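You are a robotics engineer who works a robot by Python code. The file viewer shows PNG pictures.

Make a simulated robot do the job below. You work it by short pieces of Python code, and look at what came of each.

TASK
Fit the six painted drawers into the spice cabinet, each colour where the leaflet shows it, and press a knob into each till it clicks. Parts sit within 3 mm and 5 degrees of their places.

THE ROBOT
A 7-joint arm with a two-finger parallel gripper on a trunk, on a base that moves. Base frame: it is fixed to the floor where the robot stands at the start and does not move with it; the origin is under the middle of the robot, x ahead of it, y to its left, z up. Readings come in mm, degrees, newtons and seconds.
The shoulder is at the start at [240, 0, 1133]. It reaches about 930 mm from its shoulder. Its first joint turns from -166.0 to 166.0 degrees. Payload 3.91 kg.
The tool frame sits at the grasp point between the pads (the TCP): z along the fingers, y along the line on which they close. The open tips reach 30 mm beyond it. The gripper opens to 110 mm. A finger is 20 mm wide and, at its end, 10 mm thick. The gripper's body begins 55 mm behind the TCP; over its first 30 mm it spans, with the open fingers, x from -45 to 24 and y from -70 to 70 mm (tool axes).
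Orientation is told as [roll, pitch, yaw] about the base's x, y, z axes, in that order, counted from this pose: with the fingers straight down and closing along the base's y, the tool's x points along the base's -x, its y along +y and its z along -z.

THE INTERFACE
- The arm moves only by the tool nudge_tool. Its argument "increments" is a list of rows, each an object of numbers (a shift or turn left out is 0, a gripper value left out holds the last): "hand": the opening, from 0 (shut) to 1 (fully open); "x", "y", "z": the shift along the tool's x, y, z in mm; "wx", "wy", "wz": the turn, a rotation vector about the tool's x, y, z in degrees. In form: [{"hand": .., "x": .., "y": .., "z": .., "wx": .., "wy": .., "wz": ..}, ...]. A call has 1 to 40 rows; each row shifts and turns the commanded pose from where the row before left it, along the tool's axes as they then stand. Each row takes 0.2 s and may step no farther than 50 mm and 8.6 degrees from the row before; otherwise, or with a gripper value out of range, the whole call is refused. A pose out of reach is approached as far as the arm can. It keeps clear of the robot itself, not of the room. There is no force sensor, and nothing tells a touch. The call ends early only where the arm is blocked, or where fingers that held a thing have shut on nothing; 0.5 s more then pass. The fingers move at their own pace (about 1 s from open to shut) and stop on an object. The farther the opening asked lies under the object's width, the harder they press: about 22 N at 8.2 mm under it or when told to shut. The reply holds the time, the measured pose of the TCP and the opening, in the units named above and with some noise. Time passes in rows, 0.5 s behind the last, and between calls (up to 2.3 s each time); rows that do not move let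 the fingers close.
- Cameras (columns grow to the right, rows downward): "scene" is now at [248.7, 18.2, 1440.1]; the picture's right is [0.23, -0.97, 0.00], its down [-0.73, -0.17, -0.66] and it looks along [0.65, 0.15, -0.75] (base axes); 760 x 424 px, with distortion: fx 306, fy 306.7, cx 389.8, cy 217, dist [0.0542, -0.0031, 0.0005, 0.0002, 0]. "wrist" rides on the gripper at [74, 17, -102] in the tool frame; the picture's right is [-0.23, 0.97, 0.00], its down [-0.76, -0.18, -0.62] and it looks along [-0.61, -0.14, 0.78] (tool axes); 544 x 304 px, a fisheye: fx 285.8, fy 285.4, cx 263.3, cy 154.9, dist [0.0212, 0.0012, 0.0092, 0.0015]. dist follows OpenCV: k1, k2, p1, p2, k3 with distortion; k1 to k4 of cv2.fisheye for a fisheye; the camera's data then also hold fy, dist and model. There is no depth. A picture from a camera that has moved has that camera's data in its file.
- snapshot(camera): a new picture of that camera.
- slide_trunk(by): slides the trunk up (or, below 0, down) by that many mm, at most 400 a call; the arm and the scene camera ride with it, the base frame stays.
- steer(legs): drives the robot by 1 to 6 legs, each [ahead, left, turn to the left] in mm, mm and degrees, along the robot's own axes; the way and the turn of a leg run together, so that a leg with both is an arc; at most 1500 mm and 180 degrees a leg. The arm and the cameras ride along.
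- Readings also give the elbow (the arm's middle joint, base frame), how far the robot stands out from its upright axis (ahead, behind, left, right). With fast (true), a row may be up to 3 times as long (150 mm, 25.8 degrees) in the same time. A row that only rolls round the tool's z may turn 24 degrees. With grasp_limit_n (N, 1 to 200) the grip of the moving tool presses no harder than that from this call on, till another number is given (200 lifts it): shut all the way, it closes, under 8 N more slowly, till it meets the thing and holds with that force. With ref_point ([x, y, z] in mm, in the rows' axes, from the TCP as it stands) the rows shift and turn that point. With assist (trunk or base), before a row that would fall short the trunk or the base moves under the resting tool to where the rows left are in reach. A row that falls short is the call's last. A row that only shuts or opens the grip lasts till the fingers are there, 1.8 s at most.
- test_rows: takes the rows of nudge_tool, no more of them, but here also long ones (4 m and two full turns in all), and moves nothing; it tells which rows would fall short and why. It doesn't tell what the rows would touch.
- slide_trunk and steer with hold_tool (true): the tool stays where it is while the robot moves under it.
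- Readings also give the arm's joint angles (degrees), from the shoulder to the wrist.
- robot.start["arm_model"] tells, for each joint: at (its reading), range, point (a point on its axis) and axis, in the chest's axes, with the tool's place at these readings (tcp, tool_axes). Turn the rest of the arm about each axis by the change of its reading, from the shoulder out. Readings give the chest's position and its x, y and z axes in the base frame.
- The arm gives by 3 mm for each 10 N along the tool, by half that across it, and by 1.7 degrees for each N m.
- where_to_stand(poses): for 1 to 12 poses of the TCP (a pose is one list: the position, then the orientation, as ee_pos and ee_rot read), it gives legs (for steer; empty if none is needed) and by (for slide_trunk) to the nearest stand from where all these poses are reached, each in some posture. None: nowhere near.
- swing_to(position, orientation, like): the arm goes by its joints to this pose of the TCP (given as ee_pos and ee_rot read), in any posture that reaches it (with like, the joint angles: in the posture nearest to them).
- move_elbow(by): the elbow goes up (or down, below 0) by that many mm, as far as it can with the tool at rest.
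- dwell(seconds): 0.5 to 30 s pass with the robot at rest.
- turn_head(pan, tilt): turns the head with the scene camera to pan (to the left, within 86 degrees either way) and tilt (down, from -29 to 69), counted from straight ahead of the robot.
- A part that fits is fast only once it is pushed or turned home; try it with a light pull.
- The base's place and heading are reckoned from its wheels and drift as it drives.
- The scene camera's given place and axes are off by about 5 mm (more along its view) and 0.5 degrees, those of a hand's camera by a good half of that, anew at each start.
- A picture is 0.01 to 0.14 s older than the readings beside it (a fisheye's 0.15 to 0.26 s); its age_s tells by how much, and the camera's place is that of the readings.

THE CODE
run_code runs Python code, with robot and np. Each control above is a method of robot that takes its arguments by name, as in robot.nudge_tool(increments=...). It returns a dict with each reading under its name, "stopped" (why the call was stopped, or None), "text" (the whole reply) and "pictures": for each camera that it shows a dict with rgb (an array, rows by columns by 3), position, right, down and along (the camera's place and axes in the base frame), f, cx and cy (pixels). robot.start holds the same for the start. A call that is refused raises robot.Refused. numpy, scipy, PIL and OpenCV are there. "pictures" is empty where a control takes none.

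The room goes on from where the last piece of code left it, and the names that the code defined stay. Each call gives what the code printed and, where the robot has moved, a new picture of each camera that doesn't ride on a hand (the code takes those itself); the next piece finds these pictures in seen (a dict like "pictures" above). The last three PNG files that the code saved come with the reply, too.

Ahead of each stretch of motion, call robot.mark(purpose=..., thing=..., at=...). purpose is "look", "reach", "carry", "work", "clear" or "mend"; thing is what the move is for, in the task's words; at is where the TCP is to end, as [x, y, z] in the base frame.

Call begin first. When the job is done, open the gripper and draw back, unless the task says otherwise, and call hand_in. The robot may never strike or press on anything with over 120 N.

Request:
begin()

```text
The code runs in /workdir/runs/start0.
time_s: 0.0
ee_pos: [481.9, 339.1, 1178.0]
ee_rot: [0.0, 0.0, -0.1]
grip_width: 110.0
joint angles: [-113.9, 111.6, 66.7, 106.8, -118.2, -104.2, -1.0]
elbow: [136.4, 314.2, 1278.7]
trunk travel left (down, up): [-648.0, 34.0]
robot x, y, heading: [1.8, -1.3, 0.1]
stands out: [527.0, 340.0, 410.0, 340.0]
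chest position: [139.9, -0.1, 1133.9]
chest axes: [[1.0, 0.0, 0.0], [0.0, 1.0, 0.0], [0.0, 0.0, 1.0]]
head pan, tilt: [13.0, 48.4]
at 0 s; pictures: scene
```

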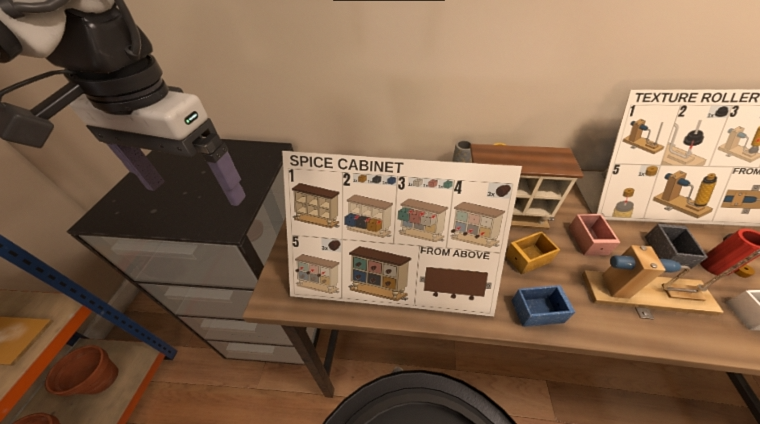

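```python
import cv2, PIL.Image as I
s=robot.start
print({k:v for k,v in s.items() if k not in('pictures',)})
p=s['pictures']['scene']; print({k:v for k,v in p.items() if k!='rgb'})
def save(rgb,name,box=None,k=1):
    im=I.fromarray(rgb)
    if box: im=im.crop(box)
    if k!=1: im=im.resize((int(im.width*k),int(im.height*k)),I.LANCZOS)
    im.save(name)
save(p['rgb'],'a.png',(270,130,540,330),5)
save(p['rgb'],'b.png',(440,80,760,350),4)
w=robot.snapshot(camera='wrist'); print(w.keys()); save(w['pictures']['wrist']['rgb'],'c.png',None,2)
```

```text
{'stopped': None, 'text': 'time_s: 0.0\nee_pos: [481.9, 339.1, 1178.0]\nee_rot: [0.0, 0.0, -0.1]\ngrip_width: 110.0\njoint angles: [-113.9, 111.6, 66.7, 106.8, -118.2, -104.2, -1.0]\nelbow: [136.4, 314.2, 1278.7]\ntrunk travel left (down, up): [-648.0, 34.0]\nrobot x, y, heading: [1.8, -1.3, 0.1]\nstands out: [527.0, 340.0, 410.0, 340.0]\nchest position: [139.9, -0.1, 1133.9]\nchest axes: [[1.0, 0.0, 0.0], [0.0, 1.0, 0.0], [0.0, 0.0, 1.0]]\nhead pan, tilt: [13.0, 48.4]', 'time_s': 0.0, 'ee_pos': [481.9, 339.1, 1178.0], 'ee_rot': [0.0, 0.0, -0.1], 'grip_width': 110.0, 'joint angles': [-113.9, 111.6, 66.7, 106.8, -118.2, -104.2, -1.0], 'elbow': [136.4, 314.2, 1278.7], 'trunk travel left (down, up)': [-648.0, 34.0], 'robot x, y, heading': [1.8, -1.3, 0.1], 'stands out': [527.0, 340.0, 410.0, 340.0], 'chest position': [139.9, -0.1, 1133.9], 'chest axes': [[1.0, 0.0, 0.0], [0.0, 1.0, 0.0], [0.0, 0.0, 1.0]], 'head pan, tilt': [13.0, 48.4], 'arm_model': {'at': [-113.9, 111.61, 66.73, 106.81, -118.22, -104.17, -1.01], 'range': [[-164.0, 164.0], [-66.0, 124.0], [-147.0, 147.0], [2.0, 147.0], [-164.0, 164.0], [-115.0, 115.0], [-172.0, 172.0]], 'point': [[100.0, 0.0, 100.0], [100.0, 0.0, 0.0], [59.3, 91.8, 39.8], [-3.9, 314.4, 145.5],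 [104.2, 343.7, 189.9], [341.5, 339.5, 249.9], [341.5, 339.6, 179.9]], 'axis': [[0.0, 0.0, -1.0], [0.9142, 0.4052, 0.0], [-0.3767, 0.85, 0.3682], [0.2241, 0.4693, -0.8541], [0.9694, -0.0168, 0.2451], [-0.0173, -0.9999, -0.0002], [0.0003, 0.0002, -1.0]], 'slides': [False, False, False, False, False, False, False], 'tcp': [341.6, 339.6, 44.9], 'tool_axes': [[-1.0, -0.0004, -0.0003], [-0.0004, 1.0, 0.0002], [0.0003, 0.0002, -1.0]]}}
{'position': array([ 248.7,   18.2, 1440.1]), 'right': array([ 0.2251, -0.9743,  0.    ]), 'down': array([-0.7284, -0.1683, -0.6642]), 'along': array([ 0.6471,  0.1495, -0.7476]), 'f': 306.0, 'cx': 389.8, 'cy': 217.0, 'fy': 306.7, 'dist': array([ 0.0542, -0.0031,  0.0005,  0.0002,  0.    ]), 'model': 'radial', 'age_s': 0.042}
dict_keys(['stopped', 'text', 'taken', 'pictures'])
at 0 s; pictures: a.png, b.png, c.png
```

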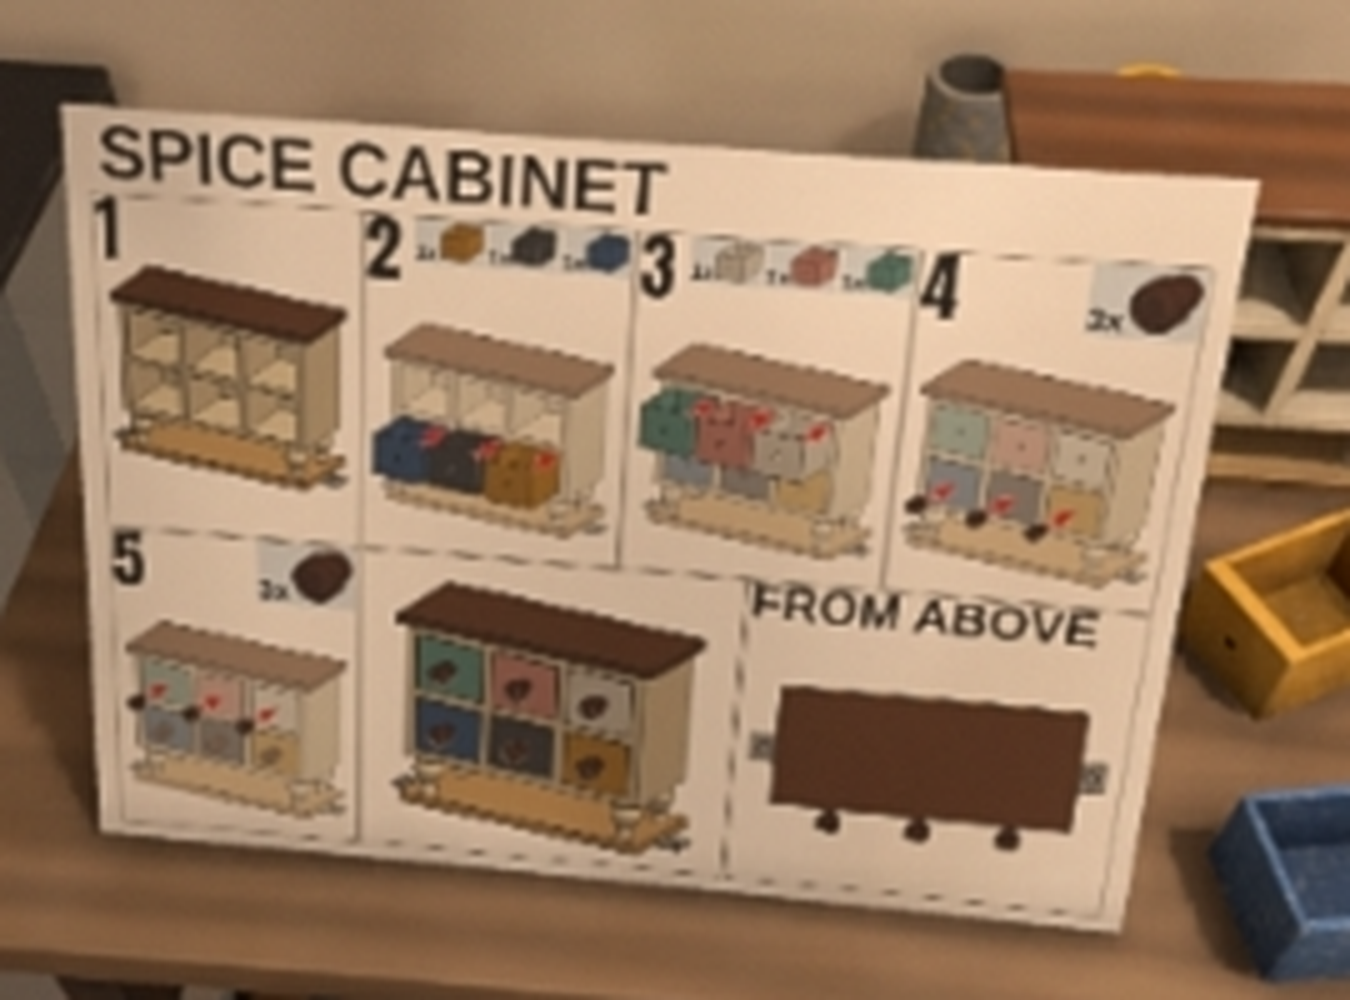

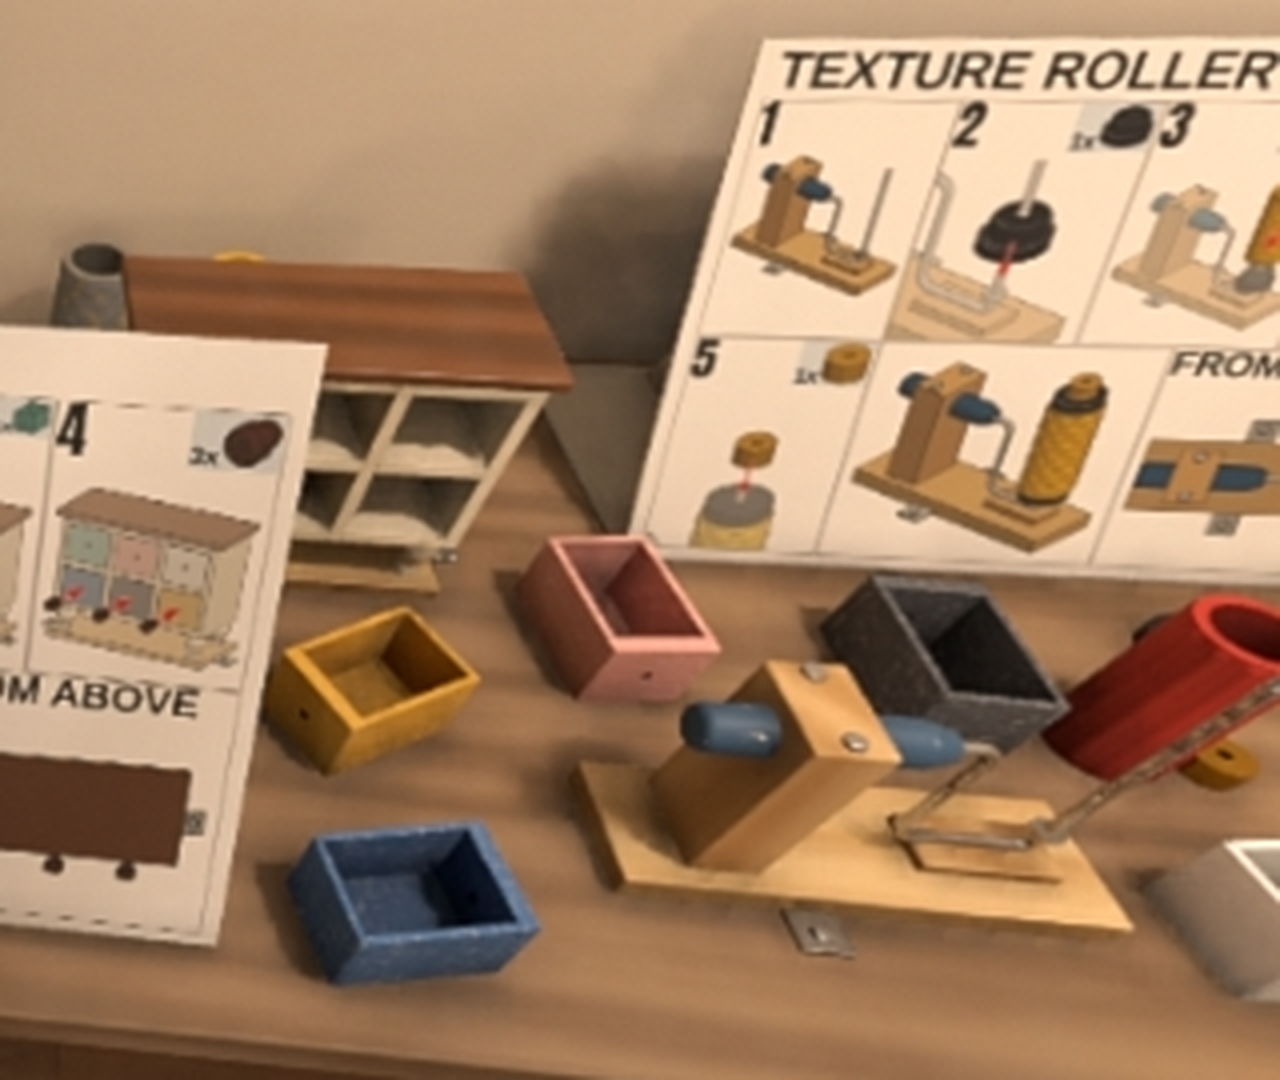

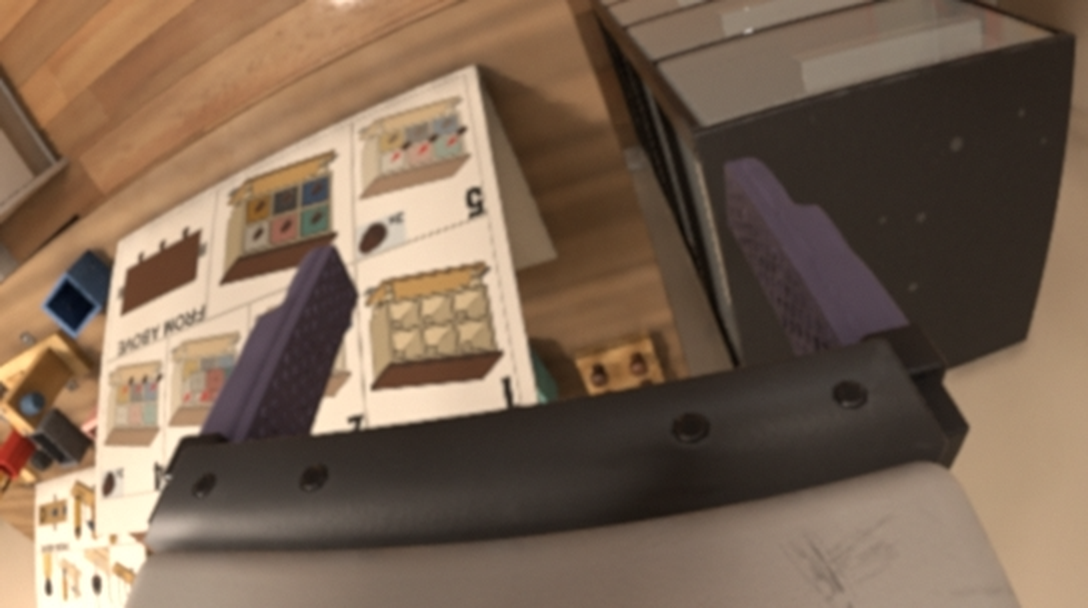

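```python
from scipy.spatial.transform import Rotation as Rot
from scipy.optimize import least_squares
np.set_printoptions(precision=2,suppress=True)
def Kof(p): return np.array([[p['f'],0,p['cx']],[0,p.get('fy',p['f']),p['cy']],[0,0,1.]])
def Rof(p):
    M=np.array([p['right'],p['down'],p['along']],float).T
    u,_,vt=np.linalg.svd(M); return u@vt
def rays(p,uv):
    uv=np.array(uv,float).reshape(-1,1,2)
    if p['model']=='fisheye': n=cv2.fisheye.undistortPoints(uv,Kof(p),np.array(p['dist'],float))
    else: n=cv2.undistortPoints(uv,Kof(p),np.array(p['dist'],float))
    n=n.reshape(-1,2); d=np.c_[n,np.ones(len(n))]@Rof(p).T
    return d/np.linalg.norm(d,axis=1)[:,None]
def proj(p,X):
    X=np.array(X,float).reshape(-1,3); c=(X-p['position'])@Rof(p)
    if p['model']=='fisheye':
        r=np.hypot(c[:,0],c[:,1]); th=np.arctan2(r,c[:,2]); k=p['dist']
        td=th*(1+k[0]*th**2+k[1]*th**4+k[2]*th**6+k[3]*th**8)
        return np.c_[p['f']*td*c[:,0]/np.maximum(r,1e-9)+p['cx'],p['fy']*td*c[:,1]/np.maximum(r,1e-9)+p['cy']]
    return cv2.projectPoints(c.reshape(-1,1,3),np.zeros(3),np.zeros(3),Kof(p),np.array(p['dist'],float))[0].reshape(-1,2)
def onz(p,uv,z):
    d=rays(p,uv); t=(z-p['position'][2])/d[:,2]; return p['position']+d*t[:,None]
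def tri(obs):
    A=np.zeros((3,3));b=np.zeros(3)
    for p,uv in obs:
        d=rays(p,uv)[0];M=np.eye(3)-np.outer(d,d);A+=M;b+=M@p['position']
    X=np.linalg.solve(A,b); return X,[np.round(proj(p,X)[0]-uv,1) for p,uv in obs]
S0=s['pictures']['scene']; W0=w['pictures']['wrist']; print({k:v for k,v in W0.items() if k!='rgb'})
print(tri([(S0,(270+100/5,130+833/5)),(W0,(474/2,65/2))]))
print(tri([(S0,(270+1120/5,130+932/5)),(W0,(119/2,240/2))]))
robot.mark(purpose='look',thing='drawers and spice cabinet',at=s['ee_pos'])
r=robot.turn_head(pan=-30,tilt=48); print(r['text']); print(r['pictures'].keys())
```

```text
{'position': array([ 408.2,  357.1, 1280.9]), 'right': array([ 0.23,  0.97, -0.  ]), 'down': array([ 0.76, -0.18,  0.62]), 'along': array([ 0.61, -0.14, -0.78]), 'f': 285.8, 'cx': 263.3, 'cy': 154.9, 'fy': 285.4, 'dist': array([0.02, 0.  , 0.01, 0.  ]), 'model': 'fisheye', 'age_s': 0.194}
(array([503.95, 293.15, 839.67]), [array([ 0.6, -0.9]), array([ 0.1, -1.3])])
(array([ 560.75, -129.34,  831.99]), [array([ 0.3, -0.8]), array([-0.1, -0.8])])
time_s: 1.5
ee_pos: [481.9, 339.1, 1178.0]
ee_rot: [0.0, 0.0, -0.1]
grip_width: 110.0
joint angles: [-113.9, 111.6, 66.7, 106.8, -118.2, -104.2, -1.0]
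elbow: [136.4, 314.2, 1278.7]
trunk travel left (down, up): [-648.0, 34.0]
robot x, y, heading: [1.8, -1.3, 0.1]
stands out: [527.0, 340.0, 410.0, 340.0]
chest position: [139.9, -0.1, 1133.9]
chest axes: [[1.0, 0.0, 0.0], [0.0, 1.0, 0.0], [0.0, 0.0, 1.0]]
head pan, tilt: [-29.9, 47.9]
dict_keys([])
at 2 s; pictures: scene
```

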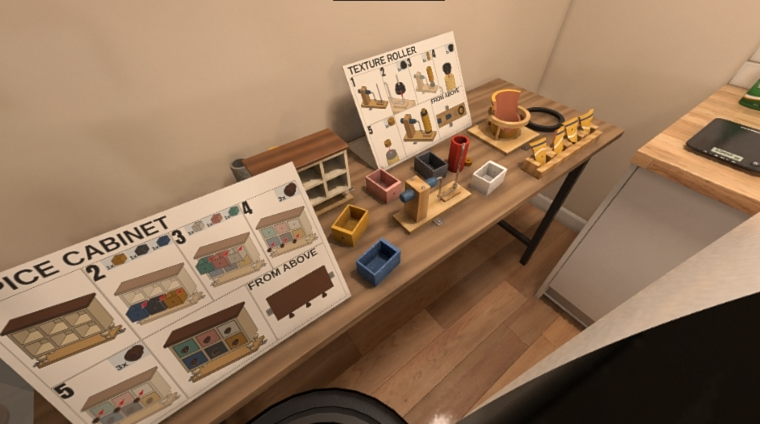

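```python
S1=seen['scene']; print({k:v for k,v in S1.items() if k!='rgb'})
def ortho(p,z,xr,yr,res=1.0,grid=50):
    xs=np.arange(xr[1],xr[0],-res); ys=np.arange(yr[1],yr[0],-res)
    Y,X=np.meshgrid(ys,xs); P=np.c_[X.ravel(),Y.ravel(),np.full(X.size,z)]
    uv=proj(p,P); bad=((P-p['position'])@p['along'])/np.linalg.norm(P-p['position'],axis=1)<0.35; uv[bad]=-10
    im=cv2.remap(p['rgb'],uv[:,0].reshape(X.shape).astype('f'),uv[:,1].reshape(X.shape).astype('f'),cv2.INTER_CUBIC)
    if grid:
        o=im.copy()
        for x in np.arange(np.ceil(xr[0]/grid)*grid,xr[1],grid):
            v=int((xr[1]-x)/res); cv2.line(o,(0,v),(im.shape[1],v),(0,255,255),1)
        for y in np.arange(np.ceil(yr[0]/grid)*grid,yr[1],grid):
            u=int((yr[1]-y)/res); cv2.line(o,(u,0),(u,im.shape[0]),(0,255,255),1)
        im=cv2.addWeighted(o,.3,im,.7,0)
        for x in np.arange(np.ceil(xr[0]/grid)*grid,xr[1],grid): cv2.putText(im,str(int(x)),(0,int((xr[1]-x)/res)),0,.4,(0,255,0),1)
        for y in np.arange(np.ceil(yr[0]/grid)*grid,yr[1],grid): cv2.putText(im,str(int(y)),(int((yr[1]-y)/res),12),0,.4,(0,255,0),1)
    return im
save(ortho(S0,830,(350,1200),(-900,600),1,100),'a.png')
save(ortho(S1,830,(350,1200),(-1300,300),1,100),'b.png')
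save(S1['rgb'],'c.png',(220,100,560,310),4)
```

```text
{'position': array([ 240.4,  -40.5, 1440.8]), 'right': array([-0.5 , -0.87,  0.  ]), 'down': array([-0.64,  0.37, -0.67]), 'along': array([ 0.58, -0.33, -0.74]), 'f': 306.0, 'cx': 389.8, 'cy': 217.0, 'fy': 306.7, 'dist': array([ 0.05, -0.  ,  0.  ,  0.  ,  0.  ]), 'model': 'radial', 'age_s': 0.046}
at 2 s; pictures: a.png, b.png, c.png
```

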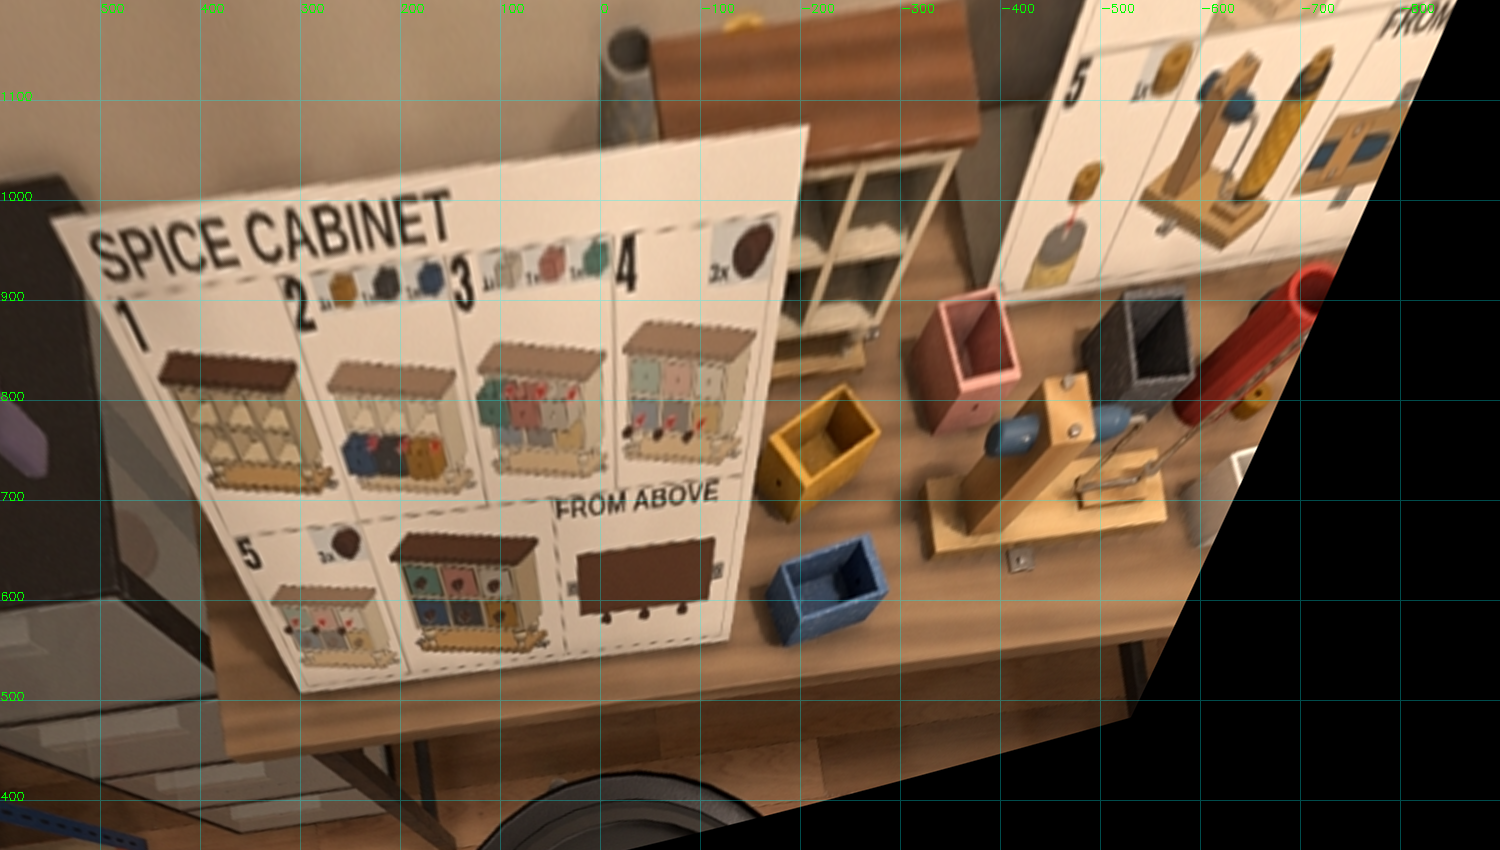

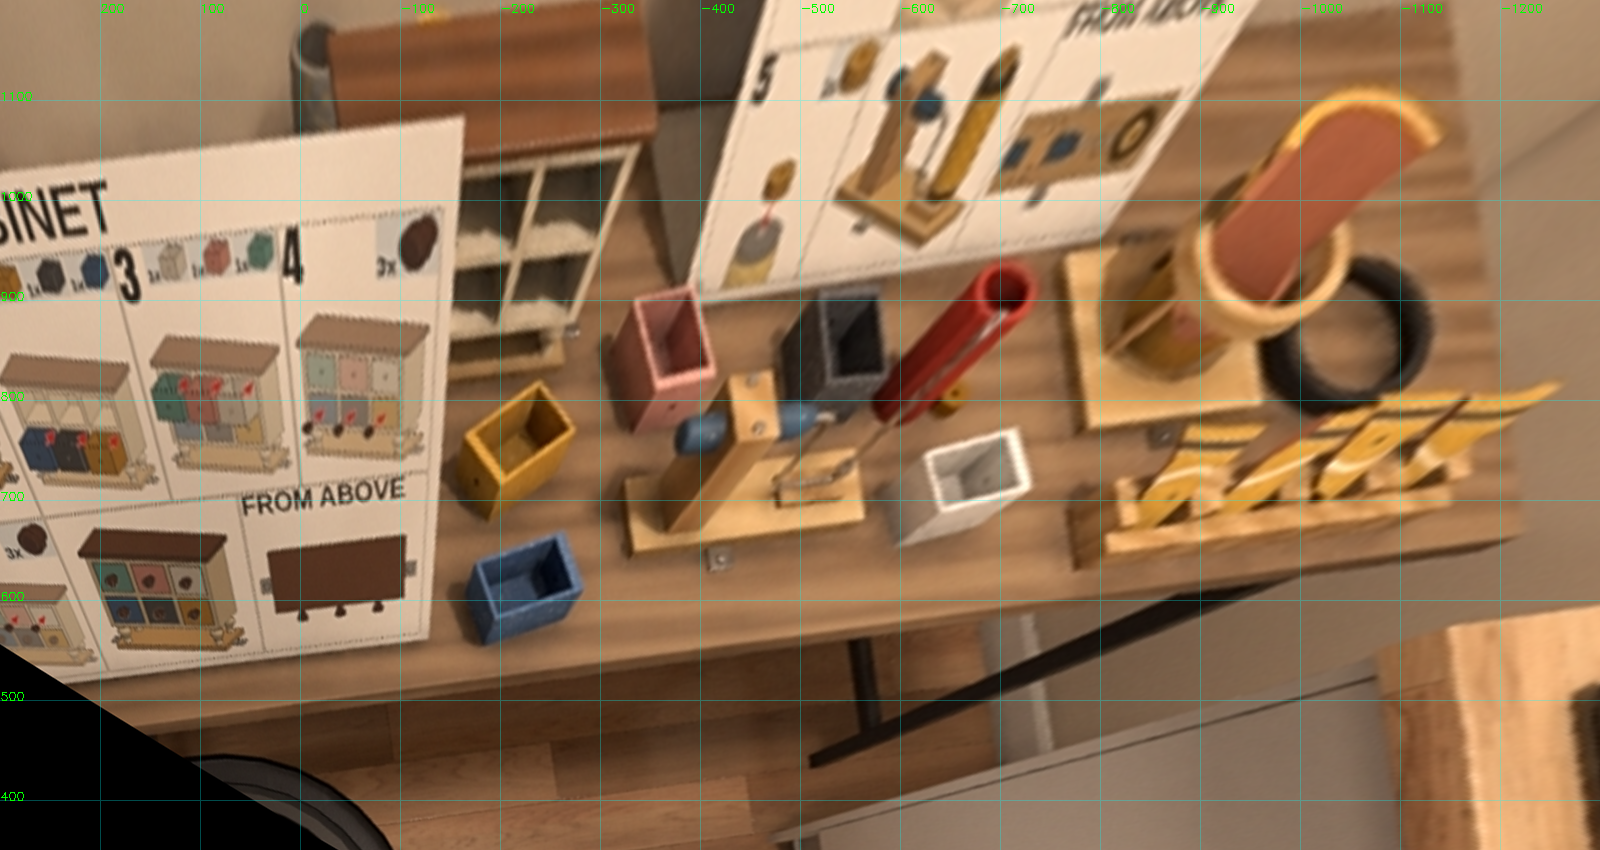

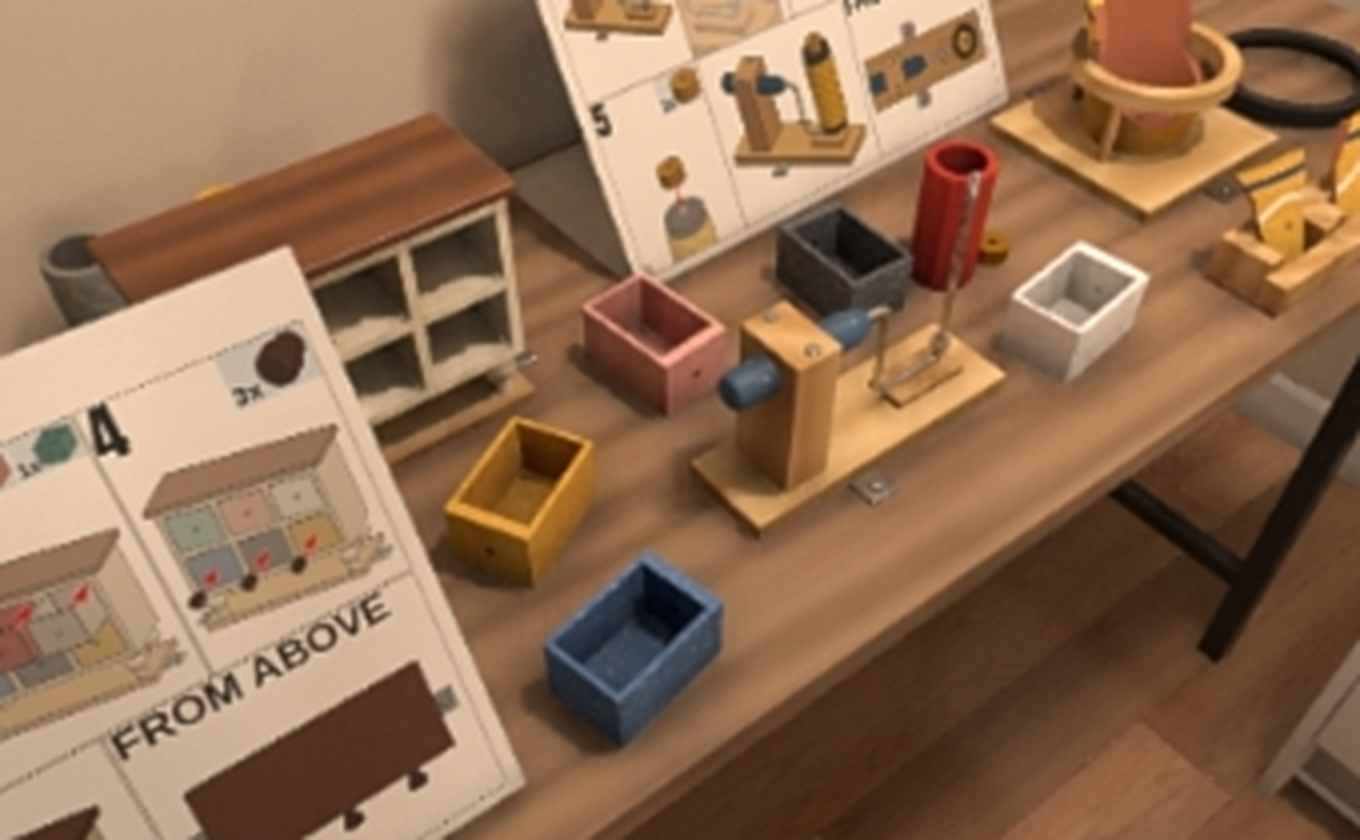

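```python
def a2(u,v): return (270+u/5-.4,130+v/5-.4)
def b2(u,v): return (440+u/4-.4,80+v/4-.4)
def c2(u,v): return (220+u/4-.4,100+v/4-.4)
def leaf(q):
    x,y,z,a,wd,h,t=q; a=np.radians(a);t=np.radians(t)
    u=np.array([np.cos(a),np.sin(a),0]);v=np.array([-np.sin(a),np.cos(a),0]);up=u*np.cos(t)+np.array([0,0,np.sin(t)])
    o=np.array([x,y,z]); return np.array([o,o+v*wd,o+v*wd+up*h,o+up*h])
def res(q):
    P=leaf(q)
    return np.r_[(proj(S0,P)-[a2(1120,932),a2(100,833),a2(62,103),a2(1258,180)]).ravel(),(proj(S1,P[[0,3]])-[c2(524,785),c2(289,245)]).ravel(),(proj(W0,P[:2])-[(59,119.5),(236.7,32.3)]).ravel()]
o=least_squares(res,[560,-129,830,7,426,300,60]); print(o.x,o.fun); print(leaf(o.x))
print(tri([(S0,b2(572,385)),(S1,c2(515,185))]))
save(W0['rgb'][::-1,::-1].copy(),'a.png',None,3)
save(S0['rgb'],'b.png',(450,130,610,280),8)
```

```text
[ 557.37 -126.2   837.86    7.13  422.69  304.46   60.52] [-0.23 -0.47  1.39 -0.48 -0.04  0.09  0.47 -0.14  0.21 -0.32 -0.67  0.46
 -0.84 -0.48  0.7  -0.85]
[[ 557.37 -126.2   837.86]
 [ 504.89  293.22  837.86]
 [ 653.54  311.82 1102.92]
 [ 706.02 -107.6  1102.92]]
(array([ 827.55, -263.59, 1007.33]), [array([ 0.1, -0.2]), array([0. , 0.2])])
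at 2 s; pictures: a.png, b.png
```

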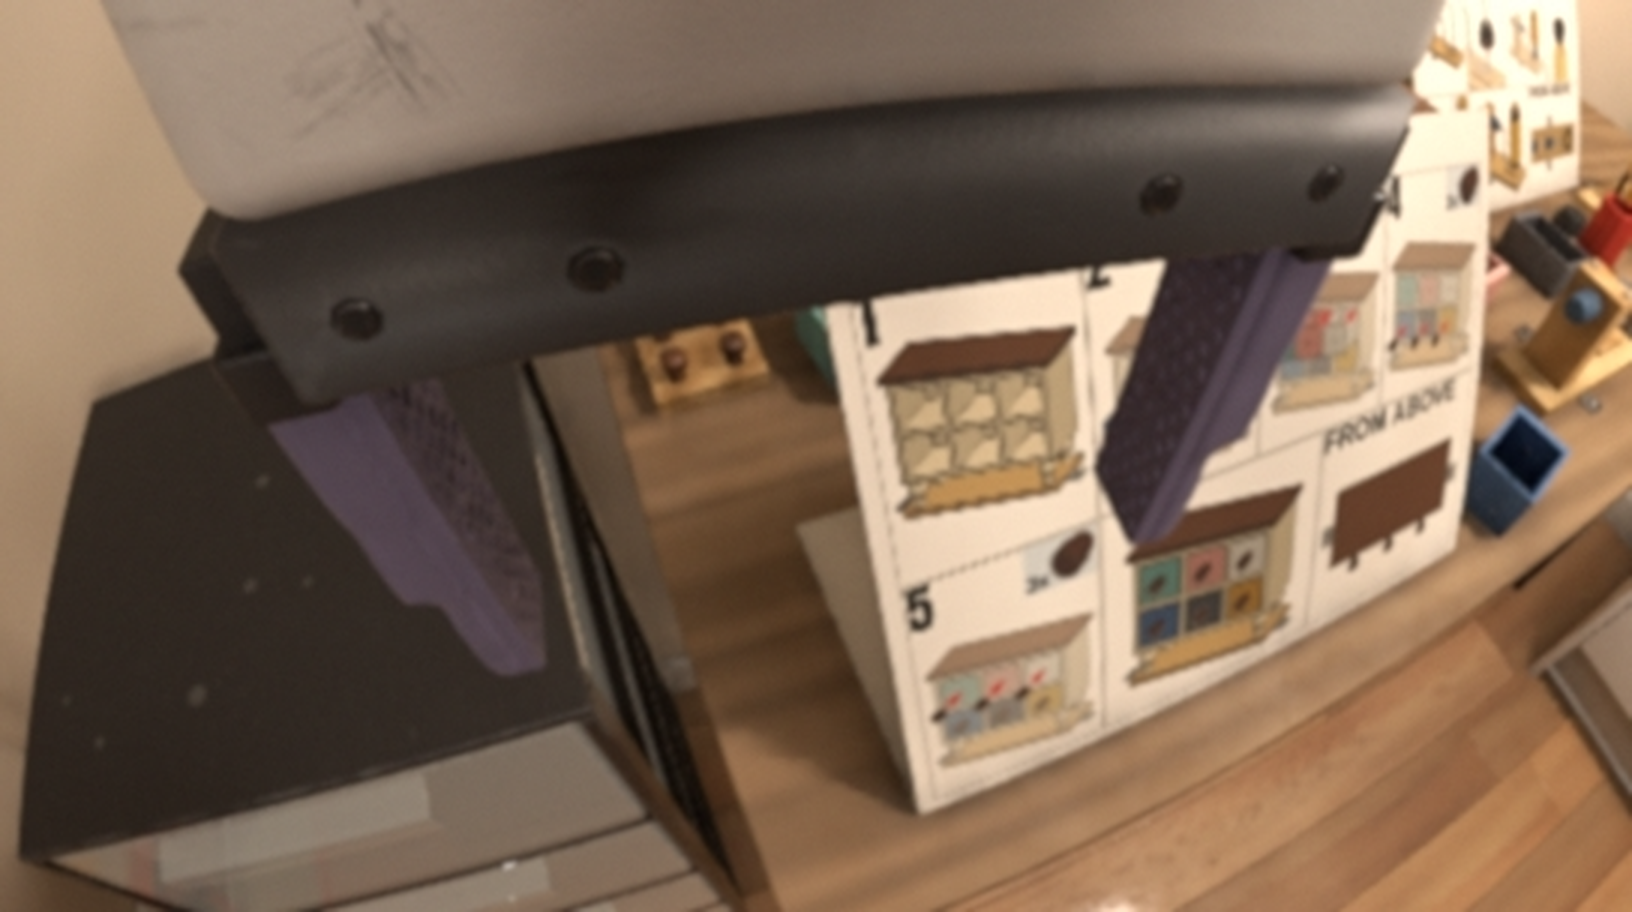

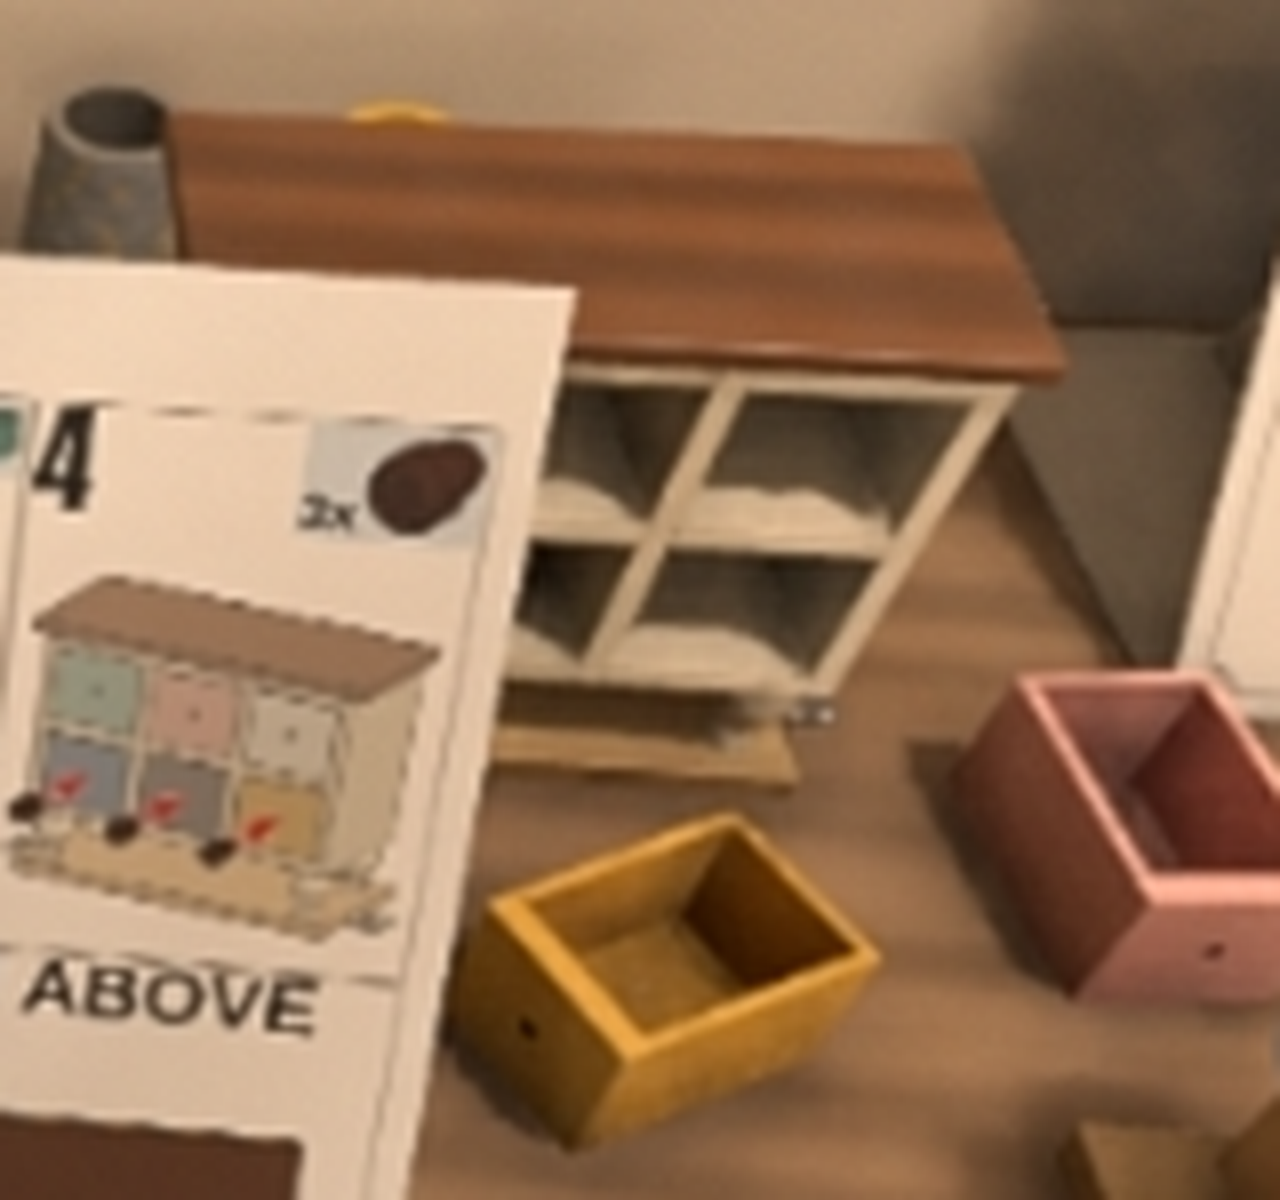

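```python
R0=np.diag([-1.,1,-1])
def e2R(e): return Rot.from_euler('xyz',e,degrees=True).as_matrix()@R0
def R2e(R): return Rot.from_matrix(R@R0.T).as_euler('xyz',degrees=True)
def wf(u,v,k=3): return (543-(u/k-.5+.5/k),303-(v/k-.5+.5/k))
print(onz(W0,[wf(657,415),wf(770,385),wf(797,520),wf(835,385),wf(920,812),wf(600,350),wf(785,900)],836))
print(onz(W0,[wf(673,358),wf(735,343)],870))
print(tri([(S0,(293,143)),(W0,wf(520,360))]), tri([(S0,(242,246)),(W0,wf(590,708))]),tri([(S0,(70,231)),(W0,wf(20,858))]))
def view(p,name,box=None,k=3,lines=(),pts=(),flip=False):
    H,Wd=p['rgb'].shape[:2]; box=box or (0,0,Wd,H)
    im=np.array(I.fromarray(p['rgb']).crop(box).resize((int((box[2]-box[0])*k),int((box[3]-box[1])*k)),I.BICUBIC))
    f=lambda X:((proj(p,X)-box[:2]+.5)*k-.5)
    for L in lines:
        a,b=np.array(L[0],float),np.array(L[1],float); col=L[2] if len(L)>2 else (0,255,0)
        q=f(a+np.linspace(0,1,12)[:,None]*(b-a)); cv2.polylines(im,[(q*16).astype(np.int32)],False,col,1,cv2.LINE_AA,4)
    for X in pts:
        q=f(X)[0]; cv2.drawMarker(im,(int(round(q[0])),int(round(q[1]))),(0,255,255),cv2.MARKER_CROSS,12,1)
    if flip: im=im[::-1,::-1].copy()
    if name: I.fromarray(im).save(name)
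    return im
def boxl(lo,hi,R=np.eye(3),t=np.zeros(3),col=(0,255,0)):
    c=np.array([[(lo,hi)[i][0],(lo,hi)[j][1],(lo,hi)[k][2]] for i in(0,1) for j in(0,1) for k in(0,1)],float)@R.T+t
    return [(c[i],c[j],col) for i in range(8) for j in range(i) if bin(i^j).count('1')==1]
def circ(c,rad,R=np.eye(3),t=np.zeros(3),col=(255,255,0),n=24):
    a=np.linspace(0,2*np.pi,n+1); P=(np.array(c)+rad*np.c_[np.cos(a),np.sin(a),0*a])@R.T+t
    return [(P[i],P[i+1],col) for i in range(n)]
Rt=e2R(s['ee_rot']);t=np.array(s['ee_pos'])
L=boxl((-45,-70,-85),(24,70,-55),Rt,t)+boxl((-10,55,0),(10,65,30),Rt,t)+boxl((-10,-65,0),(10,-55,30),Rt,t)+circ((0,0,-135),45,Rt,t)+circ((0,0,-205),50,Rt,t)
view(S0,'a.png',(0,0,280,230),5,L,[W0['position']])
print(robot.test_rows(increments=[{'y':-500,'x':-100}]))
print(robot.where_to_stand(poses=[[700,-200,900,0,-30,7],[800,350,880,0,0,7]]))
```

```text
[[808.09 393.76 836.  ]
 [817.35 312.09 836.  ]
 [701.27 315.96 836.  ]
 [806.82 267.46 836.  ]
 [506.94 291.32 836.  ]
 [883.29 431.11 836.  ]
 [477.22 368.93 836.  ]]
[[826.23 375.57 870.  ]
 [830.28 332.12 870.  ]]
(array([903.2 , 479.51, 876.98]), [array([-5.2, 13. ]), array([-1.6, 18.5])]) (array([592.04, 451.28, 854.43]), [array([ 0.5, -0.7]), array([ 0.1, -1.1])]) (array([524.95, 806.28, 891.24]), [array([-1.1,  0.1]), array([-0.7,  0.5])])
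{'stopped': None, 'text': 'every row is in reach', 'every row is in reach': '', 'pictures': {}}
{'stopped': None, 'text': 'legs: [[75.0, 75.0, 0.0]]\nby: 0.0', 'legs': [[75.0, 75.0, 0.0]], 'by': 0.0, 'pictures': {}}
at 2 s; pictures: scene, a.png
```

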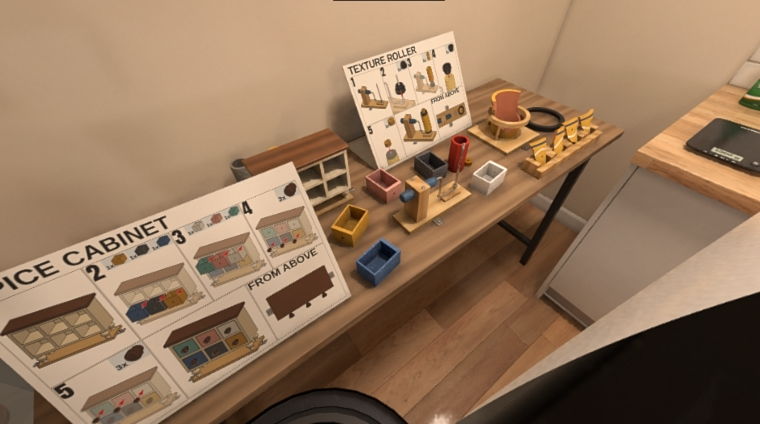

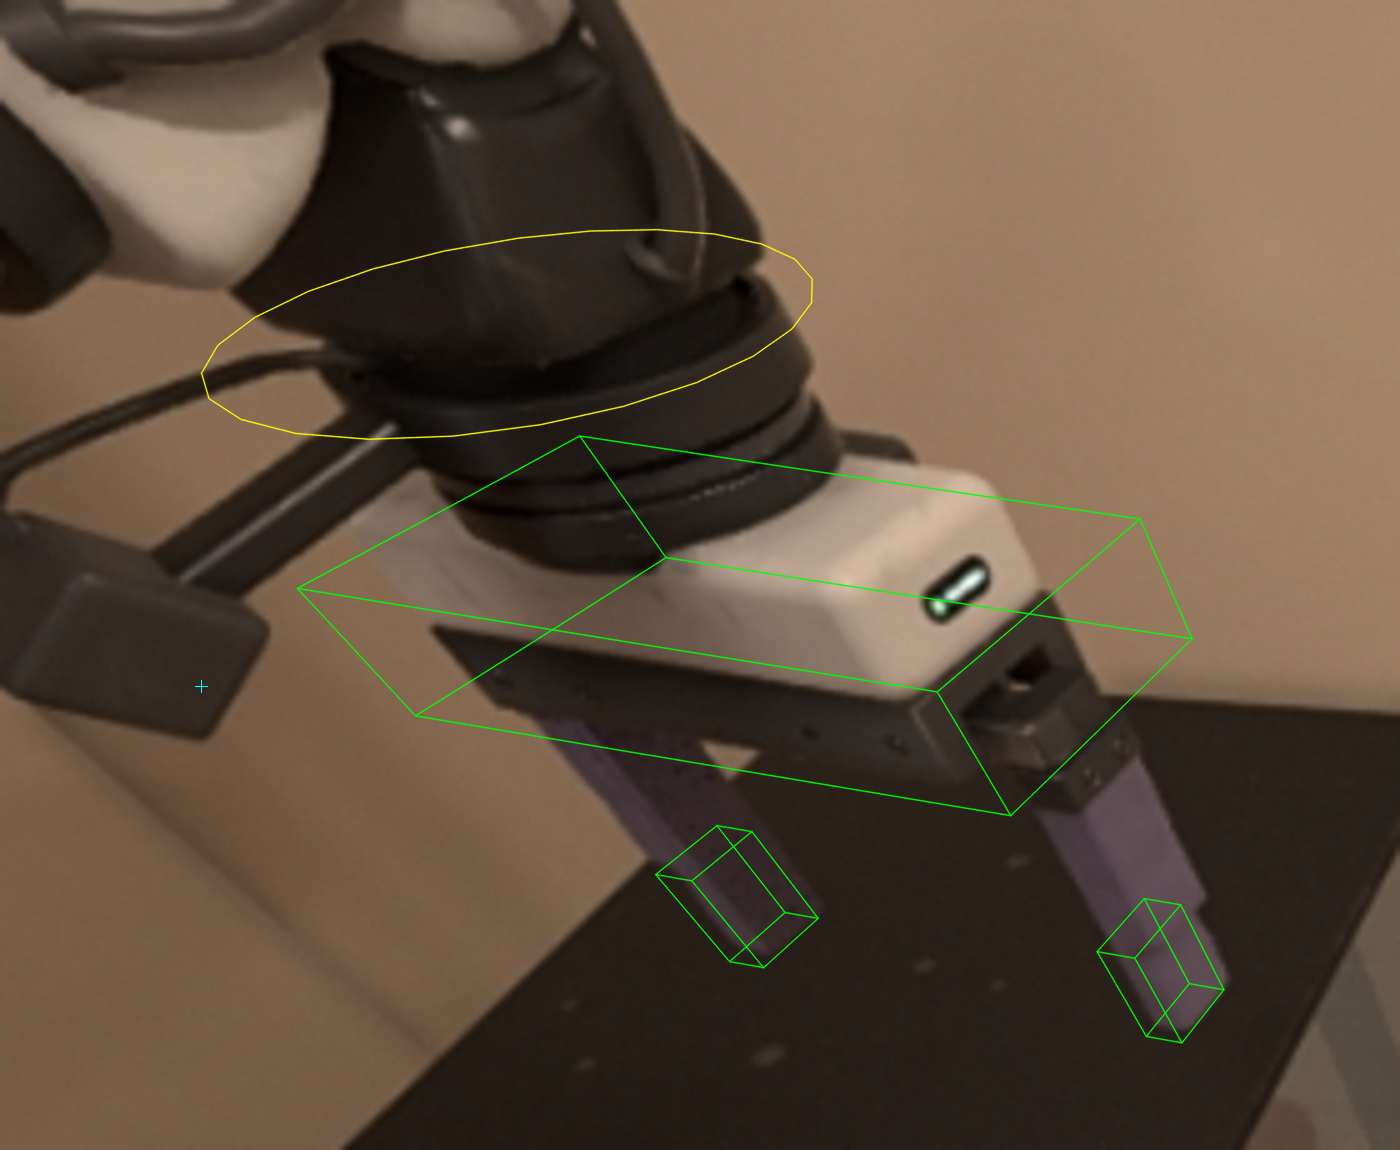

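```python
def Rz(a): return Rot.from_euler('z',a,degrees=True).as_matrix()
def Ry(a): return Rot.from_euler('y',a,degrees=True).as_matrix()
def Rx(a): return Rot.from_euler('x',a,degrees=True).as_matrix()
TA=7.1
def toT(P): return np.array(P,float)@Rz(TA)
def frT(P): return np.array(P,float)@Rz(TA).T
def d8(u,v): return (450+(u+.5)/8-.5,130+(v+.5)/8-.5)
ZT=835
def onu(p,uv,u):
    d=toT(rays(p,uv));o=toT(p['position']); return o+d*((u-o[0])/d[:,0])[:,None]
print(toT(onz(S0,[d8(792,790)],ZT)))
for u in (790,795,800):
  print(u,onu(S0,[d8(*x) for x in [(830,697),(1020,388),(745,390),(980,400),(890,545),(670,532),(660,548),(878,560),(808,680),(605,668),(583,667)]],u))
print(toT(onz(S0,[d8(1065,368),d8(962,143),d8(170,113)],1007)))
# drawers: frame origin = centre of front face bottom edge, x into the drawer; top corners FL, FR, BR, BL (as seen from the front)
tops={'yellow':[(447,510),(530,533),(594,443),(517,417)],'blue':[(723,603),(648,552),(546,650),(619,707)],'pink':[(665,365),(728,328),(641,274),(585,308)],'grey':[(835,203),(777,229),(860,287),(911,254)],'white':[(1148,278),(1082,243),(1011,295),(1078,333)]}
bots={'yellow':(1,(531,588)),'blue':(3,(620,745)),'pink':(0,(667,415)),'white':(3,(1066,381))}
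def dtop(L,Wd,H): return np.array([[0,Wd/2,H],[0,-Wd/2,H],[L,-Wd/2,H],[L,Wd/2,H]])
names=list(tops)
def res(q):
    L,Wd,H=q[:3];out=[]
    for i,n in enumerate(names):
        x,y,a=q[3+3*i:6+3*i];P=dtop(L,Wd,H)@Rz(a).T+[x,y,ZT]
        out+=list((proj(S1,P)-[c2(*k) for k in tops[n]]).ravel())
        if n in bots: out+=list(proj(S1,P[bots[n][0]]-[0,0,H])[0]-c2(*bots[n][1]))
    return out
o=least_squares(res,[80,58,50,700,-170,-55,610,-250,105,780,-360,20,850,-510,-170,700,-660,110]);print(o.x[:3],o.x[3:].reshape(-1,3),np.std(o.fun))
DR={n:o.x[3+3*i:6+3*i] for i,n in enumerate(names)}
for n in DR: print(n,toT([*DR[n][:2],0]),DR[n][2]-TA)
```

```text
[[ 787.25 -360.2   835.  ]]
790 [[ 790.   -356.71  875.6 ]
 [ 790.   -356.95  998.89]
 [ 790.   -290.01  992.74]
 [ 790.   -349.09  994.05]
 [ 790.   -348.33  939.59]
 [ 790.   -288.95  939.  ]
 [ 790.   -288.4   932.49]
 [ 790.   -347.54  933.48]
 [ 790.   -347.88  882.29]
 [ 790.   -289.61  881.1 ]
 [ 790.   -283.25  880.84]]
795 [[ 795.   -359.89  870.38]
 [ 795.   -360.13  994.81]
 [ 795.   -292.57  988.61]
 [ 795.   -352.2   989.92]
 [ 795.   -351.43  934.96]
 [ 795.   -291.5   934.37]
 [ 795.   -290.94  927.79]
 [ 795.   -350.63  928.8 ]
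 [ 795.   -350.98  877.14]
 [ 795.   -292.17  875.94]
 [ 795.   -285.75  875.67]]
800 [[ 800.   -363.07  865.17]
 [ 800.   -363.31  990.73]
 [ 800.   -295.13  984.47]
 [ 800.   -355.31  985.8 ]
 [ 800.   -354.53  930.33]
 [ 800.   -294.05  929.74]
 [ 800.   -293.49  923.1 ]
 [ 800.   -353.73  924.12]
 [ 800.   -354.07  871.98]
 [ 800.   -294.73  870.77]
 [ 800.   -288.25  870.5 ]]
[[ 789.25 -364.19 1007.  ]
 [ 888.39 -365.02 1007.  ]
 [ 883.71 -141.12 1007.  ]]
[84.88 55.02 44.88] [[ 699.37 -171.8   -54.29]
 [ 605.93 -252.94  109.63]
 [ 770.02 -357.6    13.86]
 [ 856.2  -504.08 -171.09]
 [ 699.5  -666.29  103.99]] 0.44026336235559316
yellow [ 672.77 -256.92    0.  ] -61.39448002085346
blue [ 570.02 -325.9     0.  ] 102.53433132870865
pink [ 719.92 -450.03    0.  ] 6.764318956584692
grey [ 787.33 -606.04    0.  ] -178.19195409811144
white [ 611.78 -747.64    0.  ] 96.89352995322899
at 2 s; pictures: none, as the robot has not moved
```

```python
AM=s['arm_model']; Q0=np.array(AM['at']); PT=np.array(AM['point']); AX=np.array(AM['axis']); AX/=np.linalg.norm(AX,axis=1)[:,None]; RG=np.array(AM['range'])
def rodr(a,t):
    K=np.array([[0,-a[2],a[1]],[a[2],0,-a[0]],[-a[1],a[0],0]]); return np.eye(3)+np.sin(t)*K+(1-np.cos(t))*K@K
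def fk(q,ch=(np.zeros(3),np.eye(3)),frames=False):
    R=ch[1].copy();t=np.array(ch[0],float);pts=[];fr=[]
    for i in range(7):
        pts.append(R@PT[i]+t); Ri=rodr(AX[i],np.radians(q[i]-Q0[i])); t=t+R@(PT[i]-Ri@PT[i]); R=R@Ri; fr.append((R,t))
    out=(R@np.array(AM['tcp'])+t,R@np.array(AM['tool_axes']).T,np.array(pts))
    return out+(fr,) if frames else out
def chest(u,v,h,z): return (np.array([u,v,z])+Rz(h)@[140,0,0],Rz(h))
def swivel(pts):
    a=pts[5]-pts[1];a/=np.linalg.norm(a);e=pts[3]-pts[1];e-=a*(a@e);up=np.array([0,0,1.])-a*a[2];up/=np.linalg.norm(up);return np.degrees(np.arctan2(e@np.cross(a,up),e@up)) # + = right
def ik(p,R,ch,q0,sw=None):
    def f(q):
        a,b,pts=fk(q,ch); return np.r_[a-p,Rot.from_matrix(b@R.T).as_rotvec()*300,(q-q0)*0.002,0 if sw is None else (swivel(pts)-sw)*0.05]
    o=least_squares(f,np.clip(q0,RG[:,0]+.1,RG[:,1]-.1),bounds=(RG[:,0],RG[:,1])); return o.x,np.linalg.norm(o.fun[:6])
print(fk(np.zeros(7))); print(swivel(fk(Q0)[2]))
def TR(yaw,tilt=0,roll=0): return Rx(roll)@Rz(yaw)@Ry(-tilt)@R0
qm=Q0*[-1,1,-1,1,-1,1,-1]
poses={'yel':((679,-267,895),TR(119)),'R':((750,-318,940),TR(180)),'L':((735,-188,940),TR(180,5)),'Lt':((750,-188,985),TR(180,0)),'blue':((567,-314,895),TR(-77.5,5)),'grey':((775,-606,895),TR(182,15)),'greyF':((775,-606,895),TR(2,0)),'M':((750,-253,920),TR(0,15)),'white':((610,-740,880),TR(97,25)),'pink':((725,-450,890),TR(7,10)),'Rt':((750,-318,975),TR(0,25)),'pushL':((770,-200,915),TR(0,45,55))}
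for b in [(40,-400,0),(40,-500,20)]:
  ch=chest(*b,1150);print(b,fk(Q0,ch)[2][1])
  for n,(p,R) in poses.items():
    best=min((ik(np.array(p),R,ch,np.r_[60,110,-60,100,100,-100,a],50) for a in(-120,0,120)),key=lambda x:x[1]);pts=fk(best[0],ch)[2]
    print(n,best[0].round(),round(best[1],1),pts[3].round(),round(swivel(pts)))
```

```text
(array([  99.9 ,   -0.14, -924.94]), array([[-1., -0., -0.],
       [-0.,  1., -0.],
       [ 0., -0., -1.]]), array([[ 100.  ,    0.  ,  100.  ],
       [ 100.  ,    0.  ,    0.  ],
       [ 100.02,    0.01, -108.02],
       [ 135.27,   -0.02, -359.96],
       [  99.91,   -0.08, -475.13],
       [  99.89,   -0.18, -719.94],
       [  99.86,   -0.1 , -789.94]]))
-84.867330282348
(40, -400, 0) [ 280. -400. 1150.]
yel [  31.  119. -119.  120.  106.  -53.  -44.] 0.0 [ 572. -540. 1311.] 50
R [  37.  121. -116.  109.  115.  -58. -123.] 0.0 [ 553. -564. 1322.] 50
L [  18.  119. -119.  100.  123.  -62. -116.] 0.0 [ 597. -470. 1309.] 50
Lt [  20.  123. -115.  100.  122.  -64. -115.] 0.0 [ 583. -476. 1331.] 50
blue [  39.  123. -116.  141.   93.  -54.  171.] 0.0 [ 541. -573. 1332.] 50
grey [  53.  110. -125.   83.  122.  -75. -168.] 0.0 [ 510. -658. 1256.] 50
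greyF [  61.  114. -123.   95.  115.  -58.   17.] 0.0 [ 469. -680. 1279.] 50
M [  29.  120. -118.  116.   92.  -51.   83.] 0.0 [ 574. -529. 1317.] 50
white [  87.  110. -126.   92.  140.  -66. -120.] 0.0 [ 324. -743. 1256.] 50
pink [  57.  119. -120.  121.   94.  -45.   50.] 0.0 [ 481. -656. 1308.] 50
Rt [  46.  124. -108.  126.   81.  -52.   86.] 0.0 [ 517. -594. 1342.] 52
pushL [  34.  111. -131.  127.  -18.  -45. -166.] 0.0 [ 582. -570. 1255.] 50
(40, -500, 20) [ 265.53 -417.92 1150.  ]
yel [  48.  119. -120.  116.  108.  -53.  -45.] 0.0 [ 567. -542. 1307.] 50
R [  53.  120. -117.  105.  116.  -59. -123.] 0.0 [ 550. -566. 1317.] 50
L [  34.  118. -120.   95.  124.  -64. -117.] 0.0 [ 590. -470. 1302.] 50
Lt [  36.  121. -116.   95.  122.  -65. -116.] 0.0 [ 577. -476. 1324.] 50
blue [  56.  122. -116.  138.   95.  -55.  170.] 0.0 [ 538. -575. 1329.] 50
grey [  70.  110. -126.   80.  123.  -76. -167.] 0.0 [ 509. -665. 1252.] 50
greyF [  78.  114. -123.   93.  116.  -58.   19.] 0.0 [ 470. -688. 1277.] 50
M [  46.  119. -119.  112.   93.  -52.   82.] 0.0 [ 569. -530. 1312.] 50
white [ 105.  111. -126.   93.  140.  -65. -117.] 0.0 [ 321. -759. 1258.] 50
pink [  73.  118. -120.  118.   95.  -45.   51.] 0.0 [ 484. -661. 1306.] 50
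Rt [  61.  124. -110.  122.   83.  -52.   86.] 0.0 [ 516. -595. 1341.] 51
pushL [  51.  110. -131.  124.  -16.  -44. -166.] 0.0 [ 577. -571. 1253.] 50
at 2 s; pictures: none, as the robot has not moved
```

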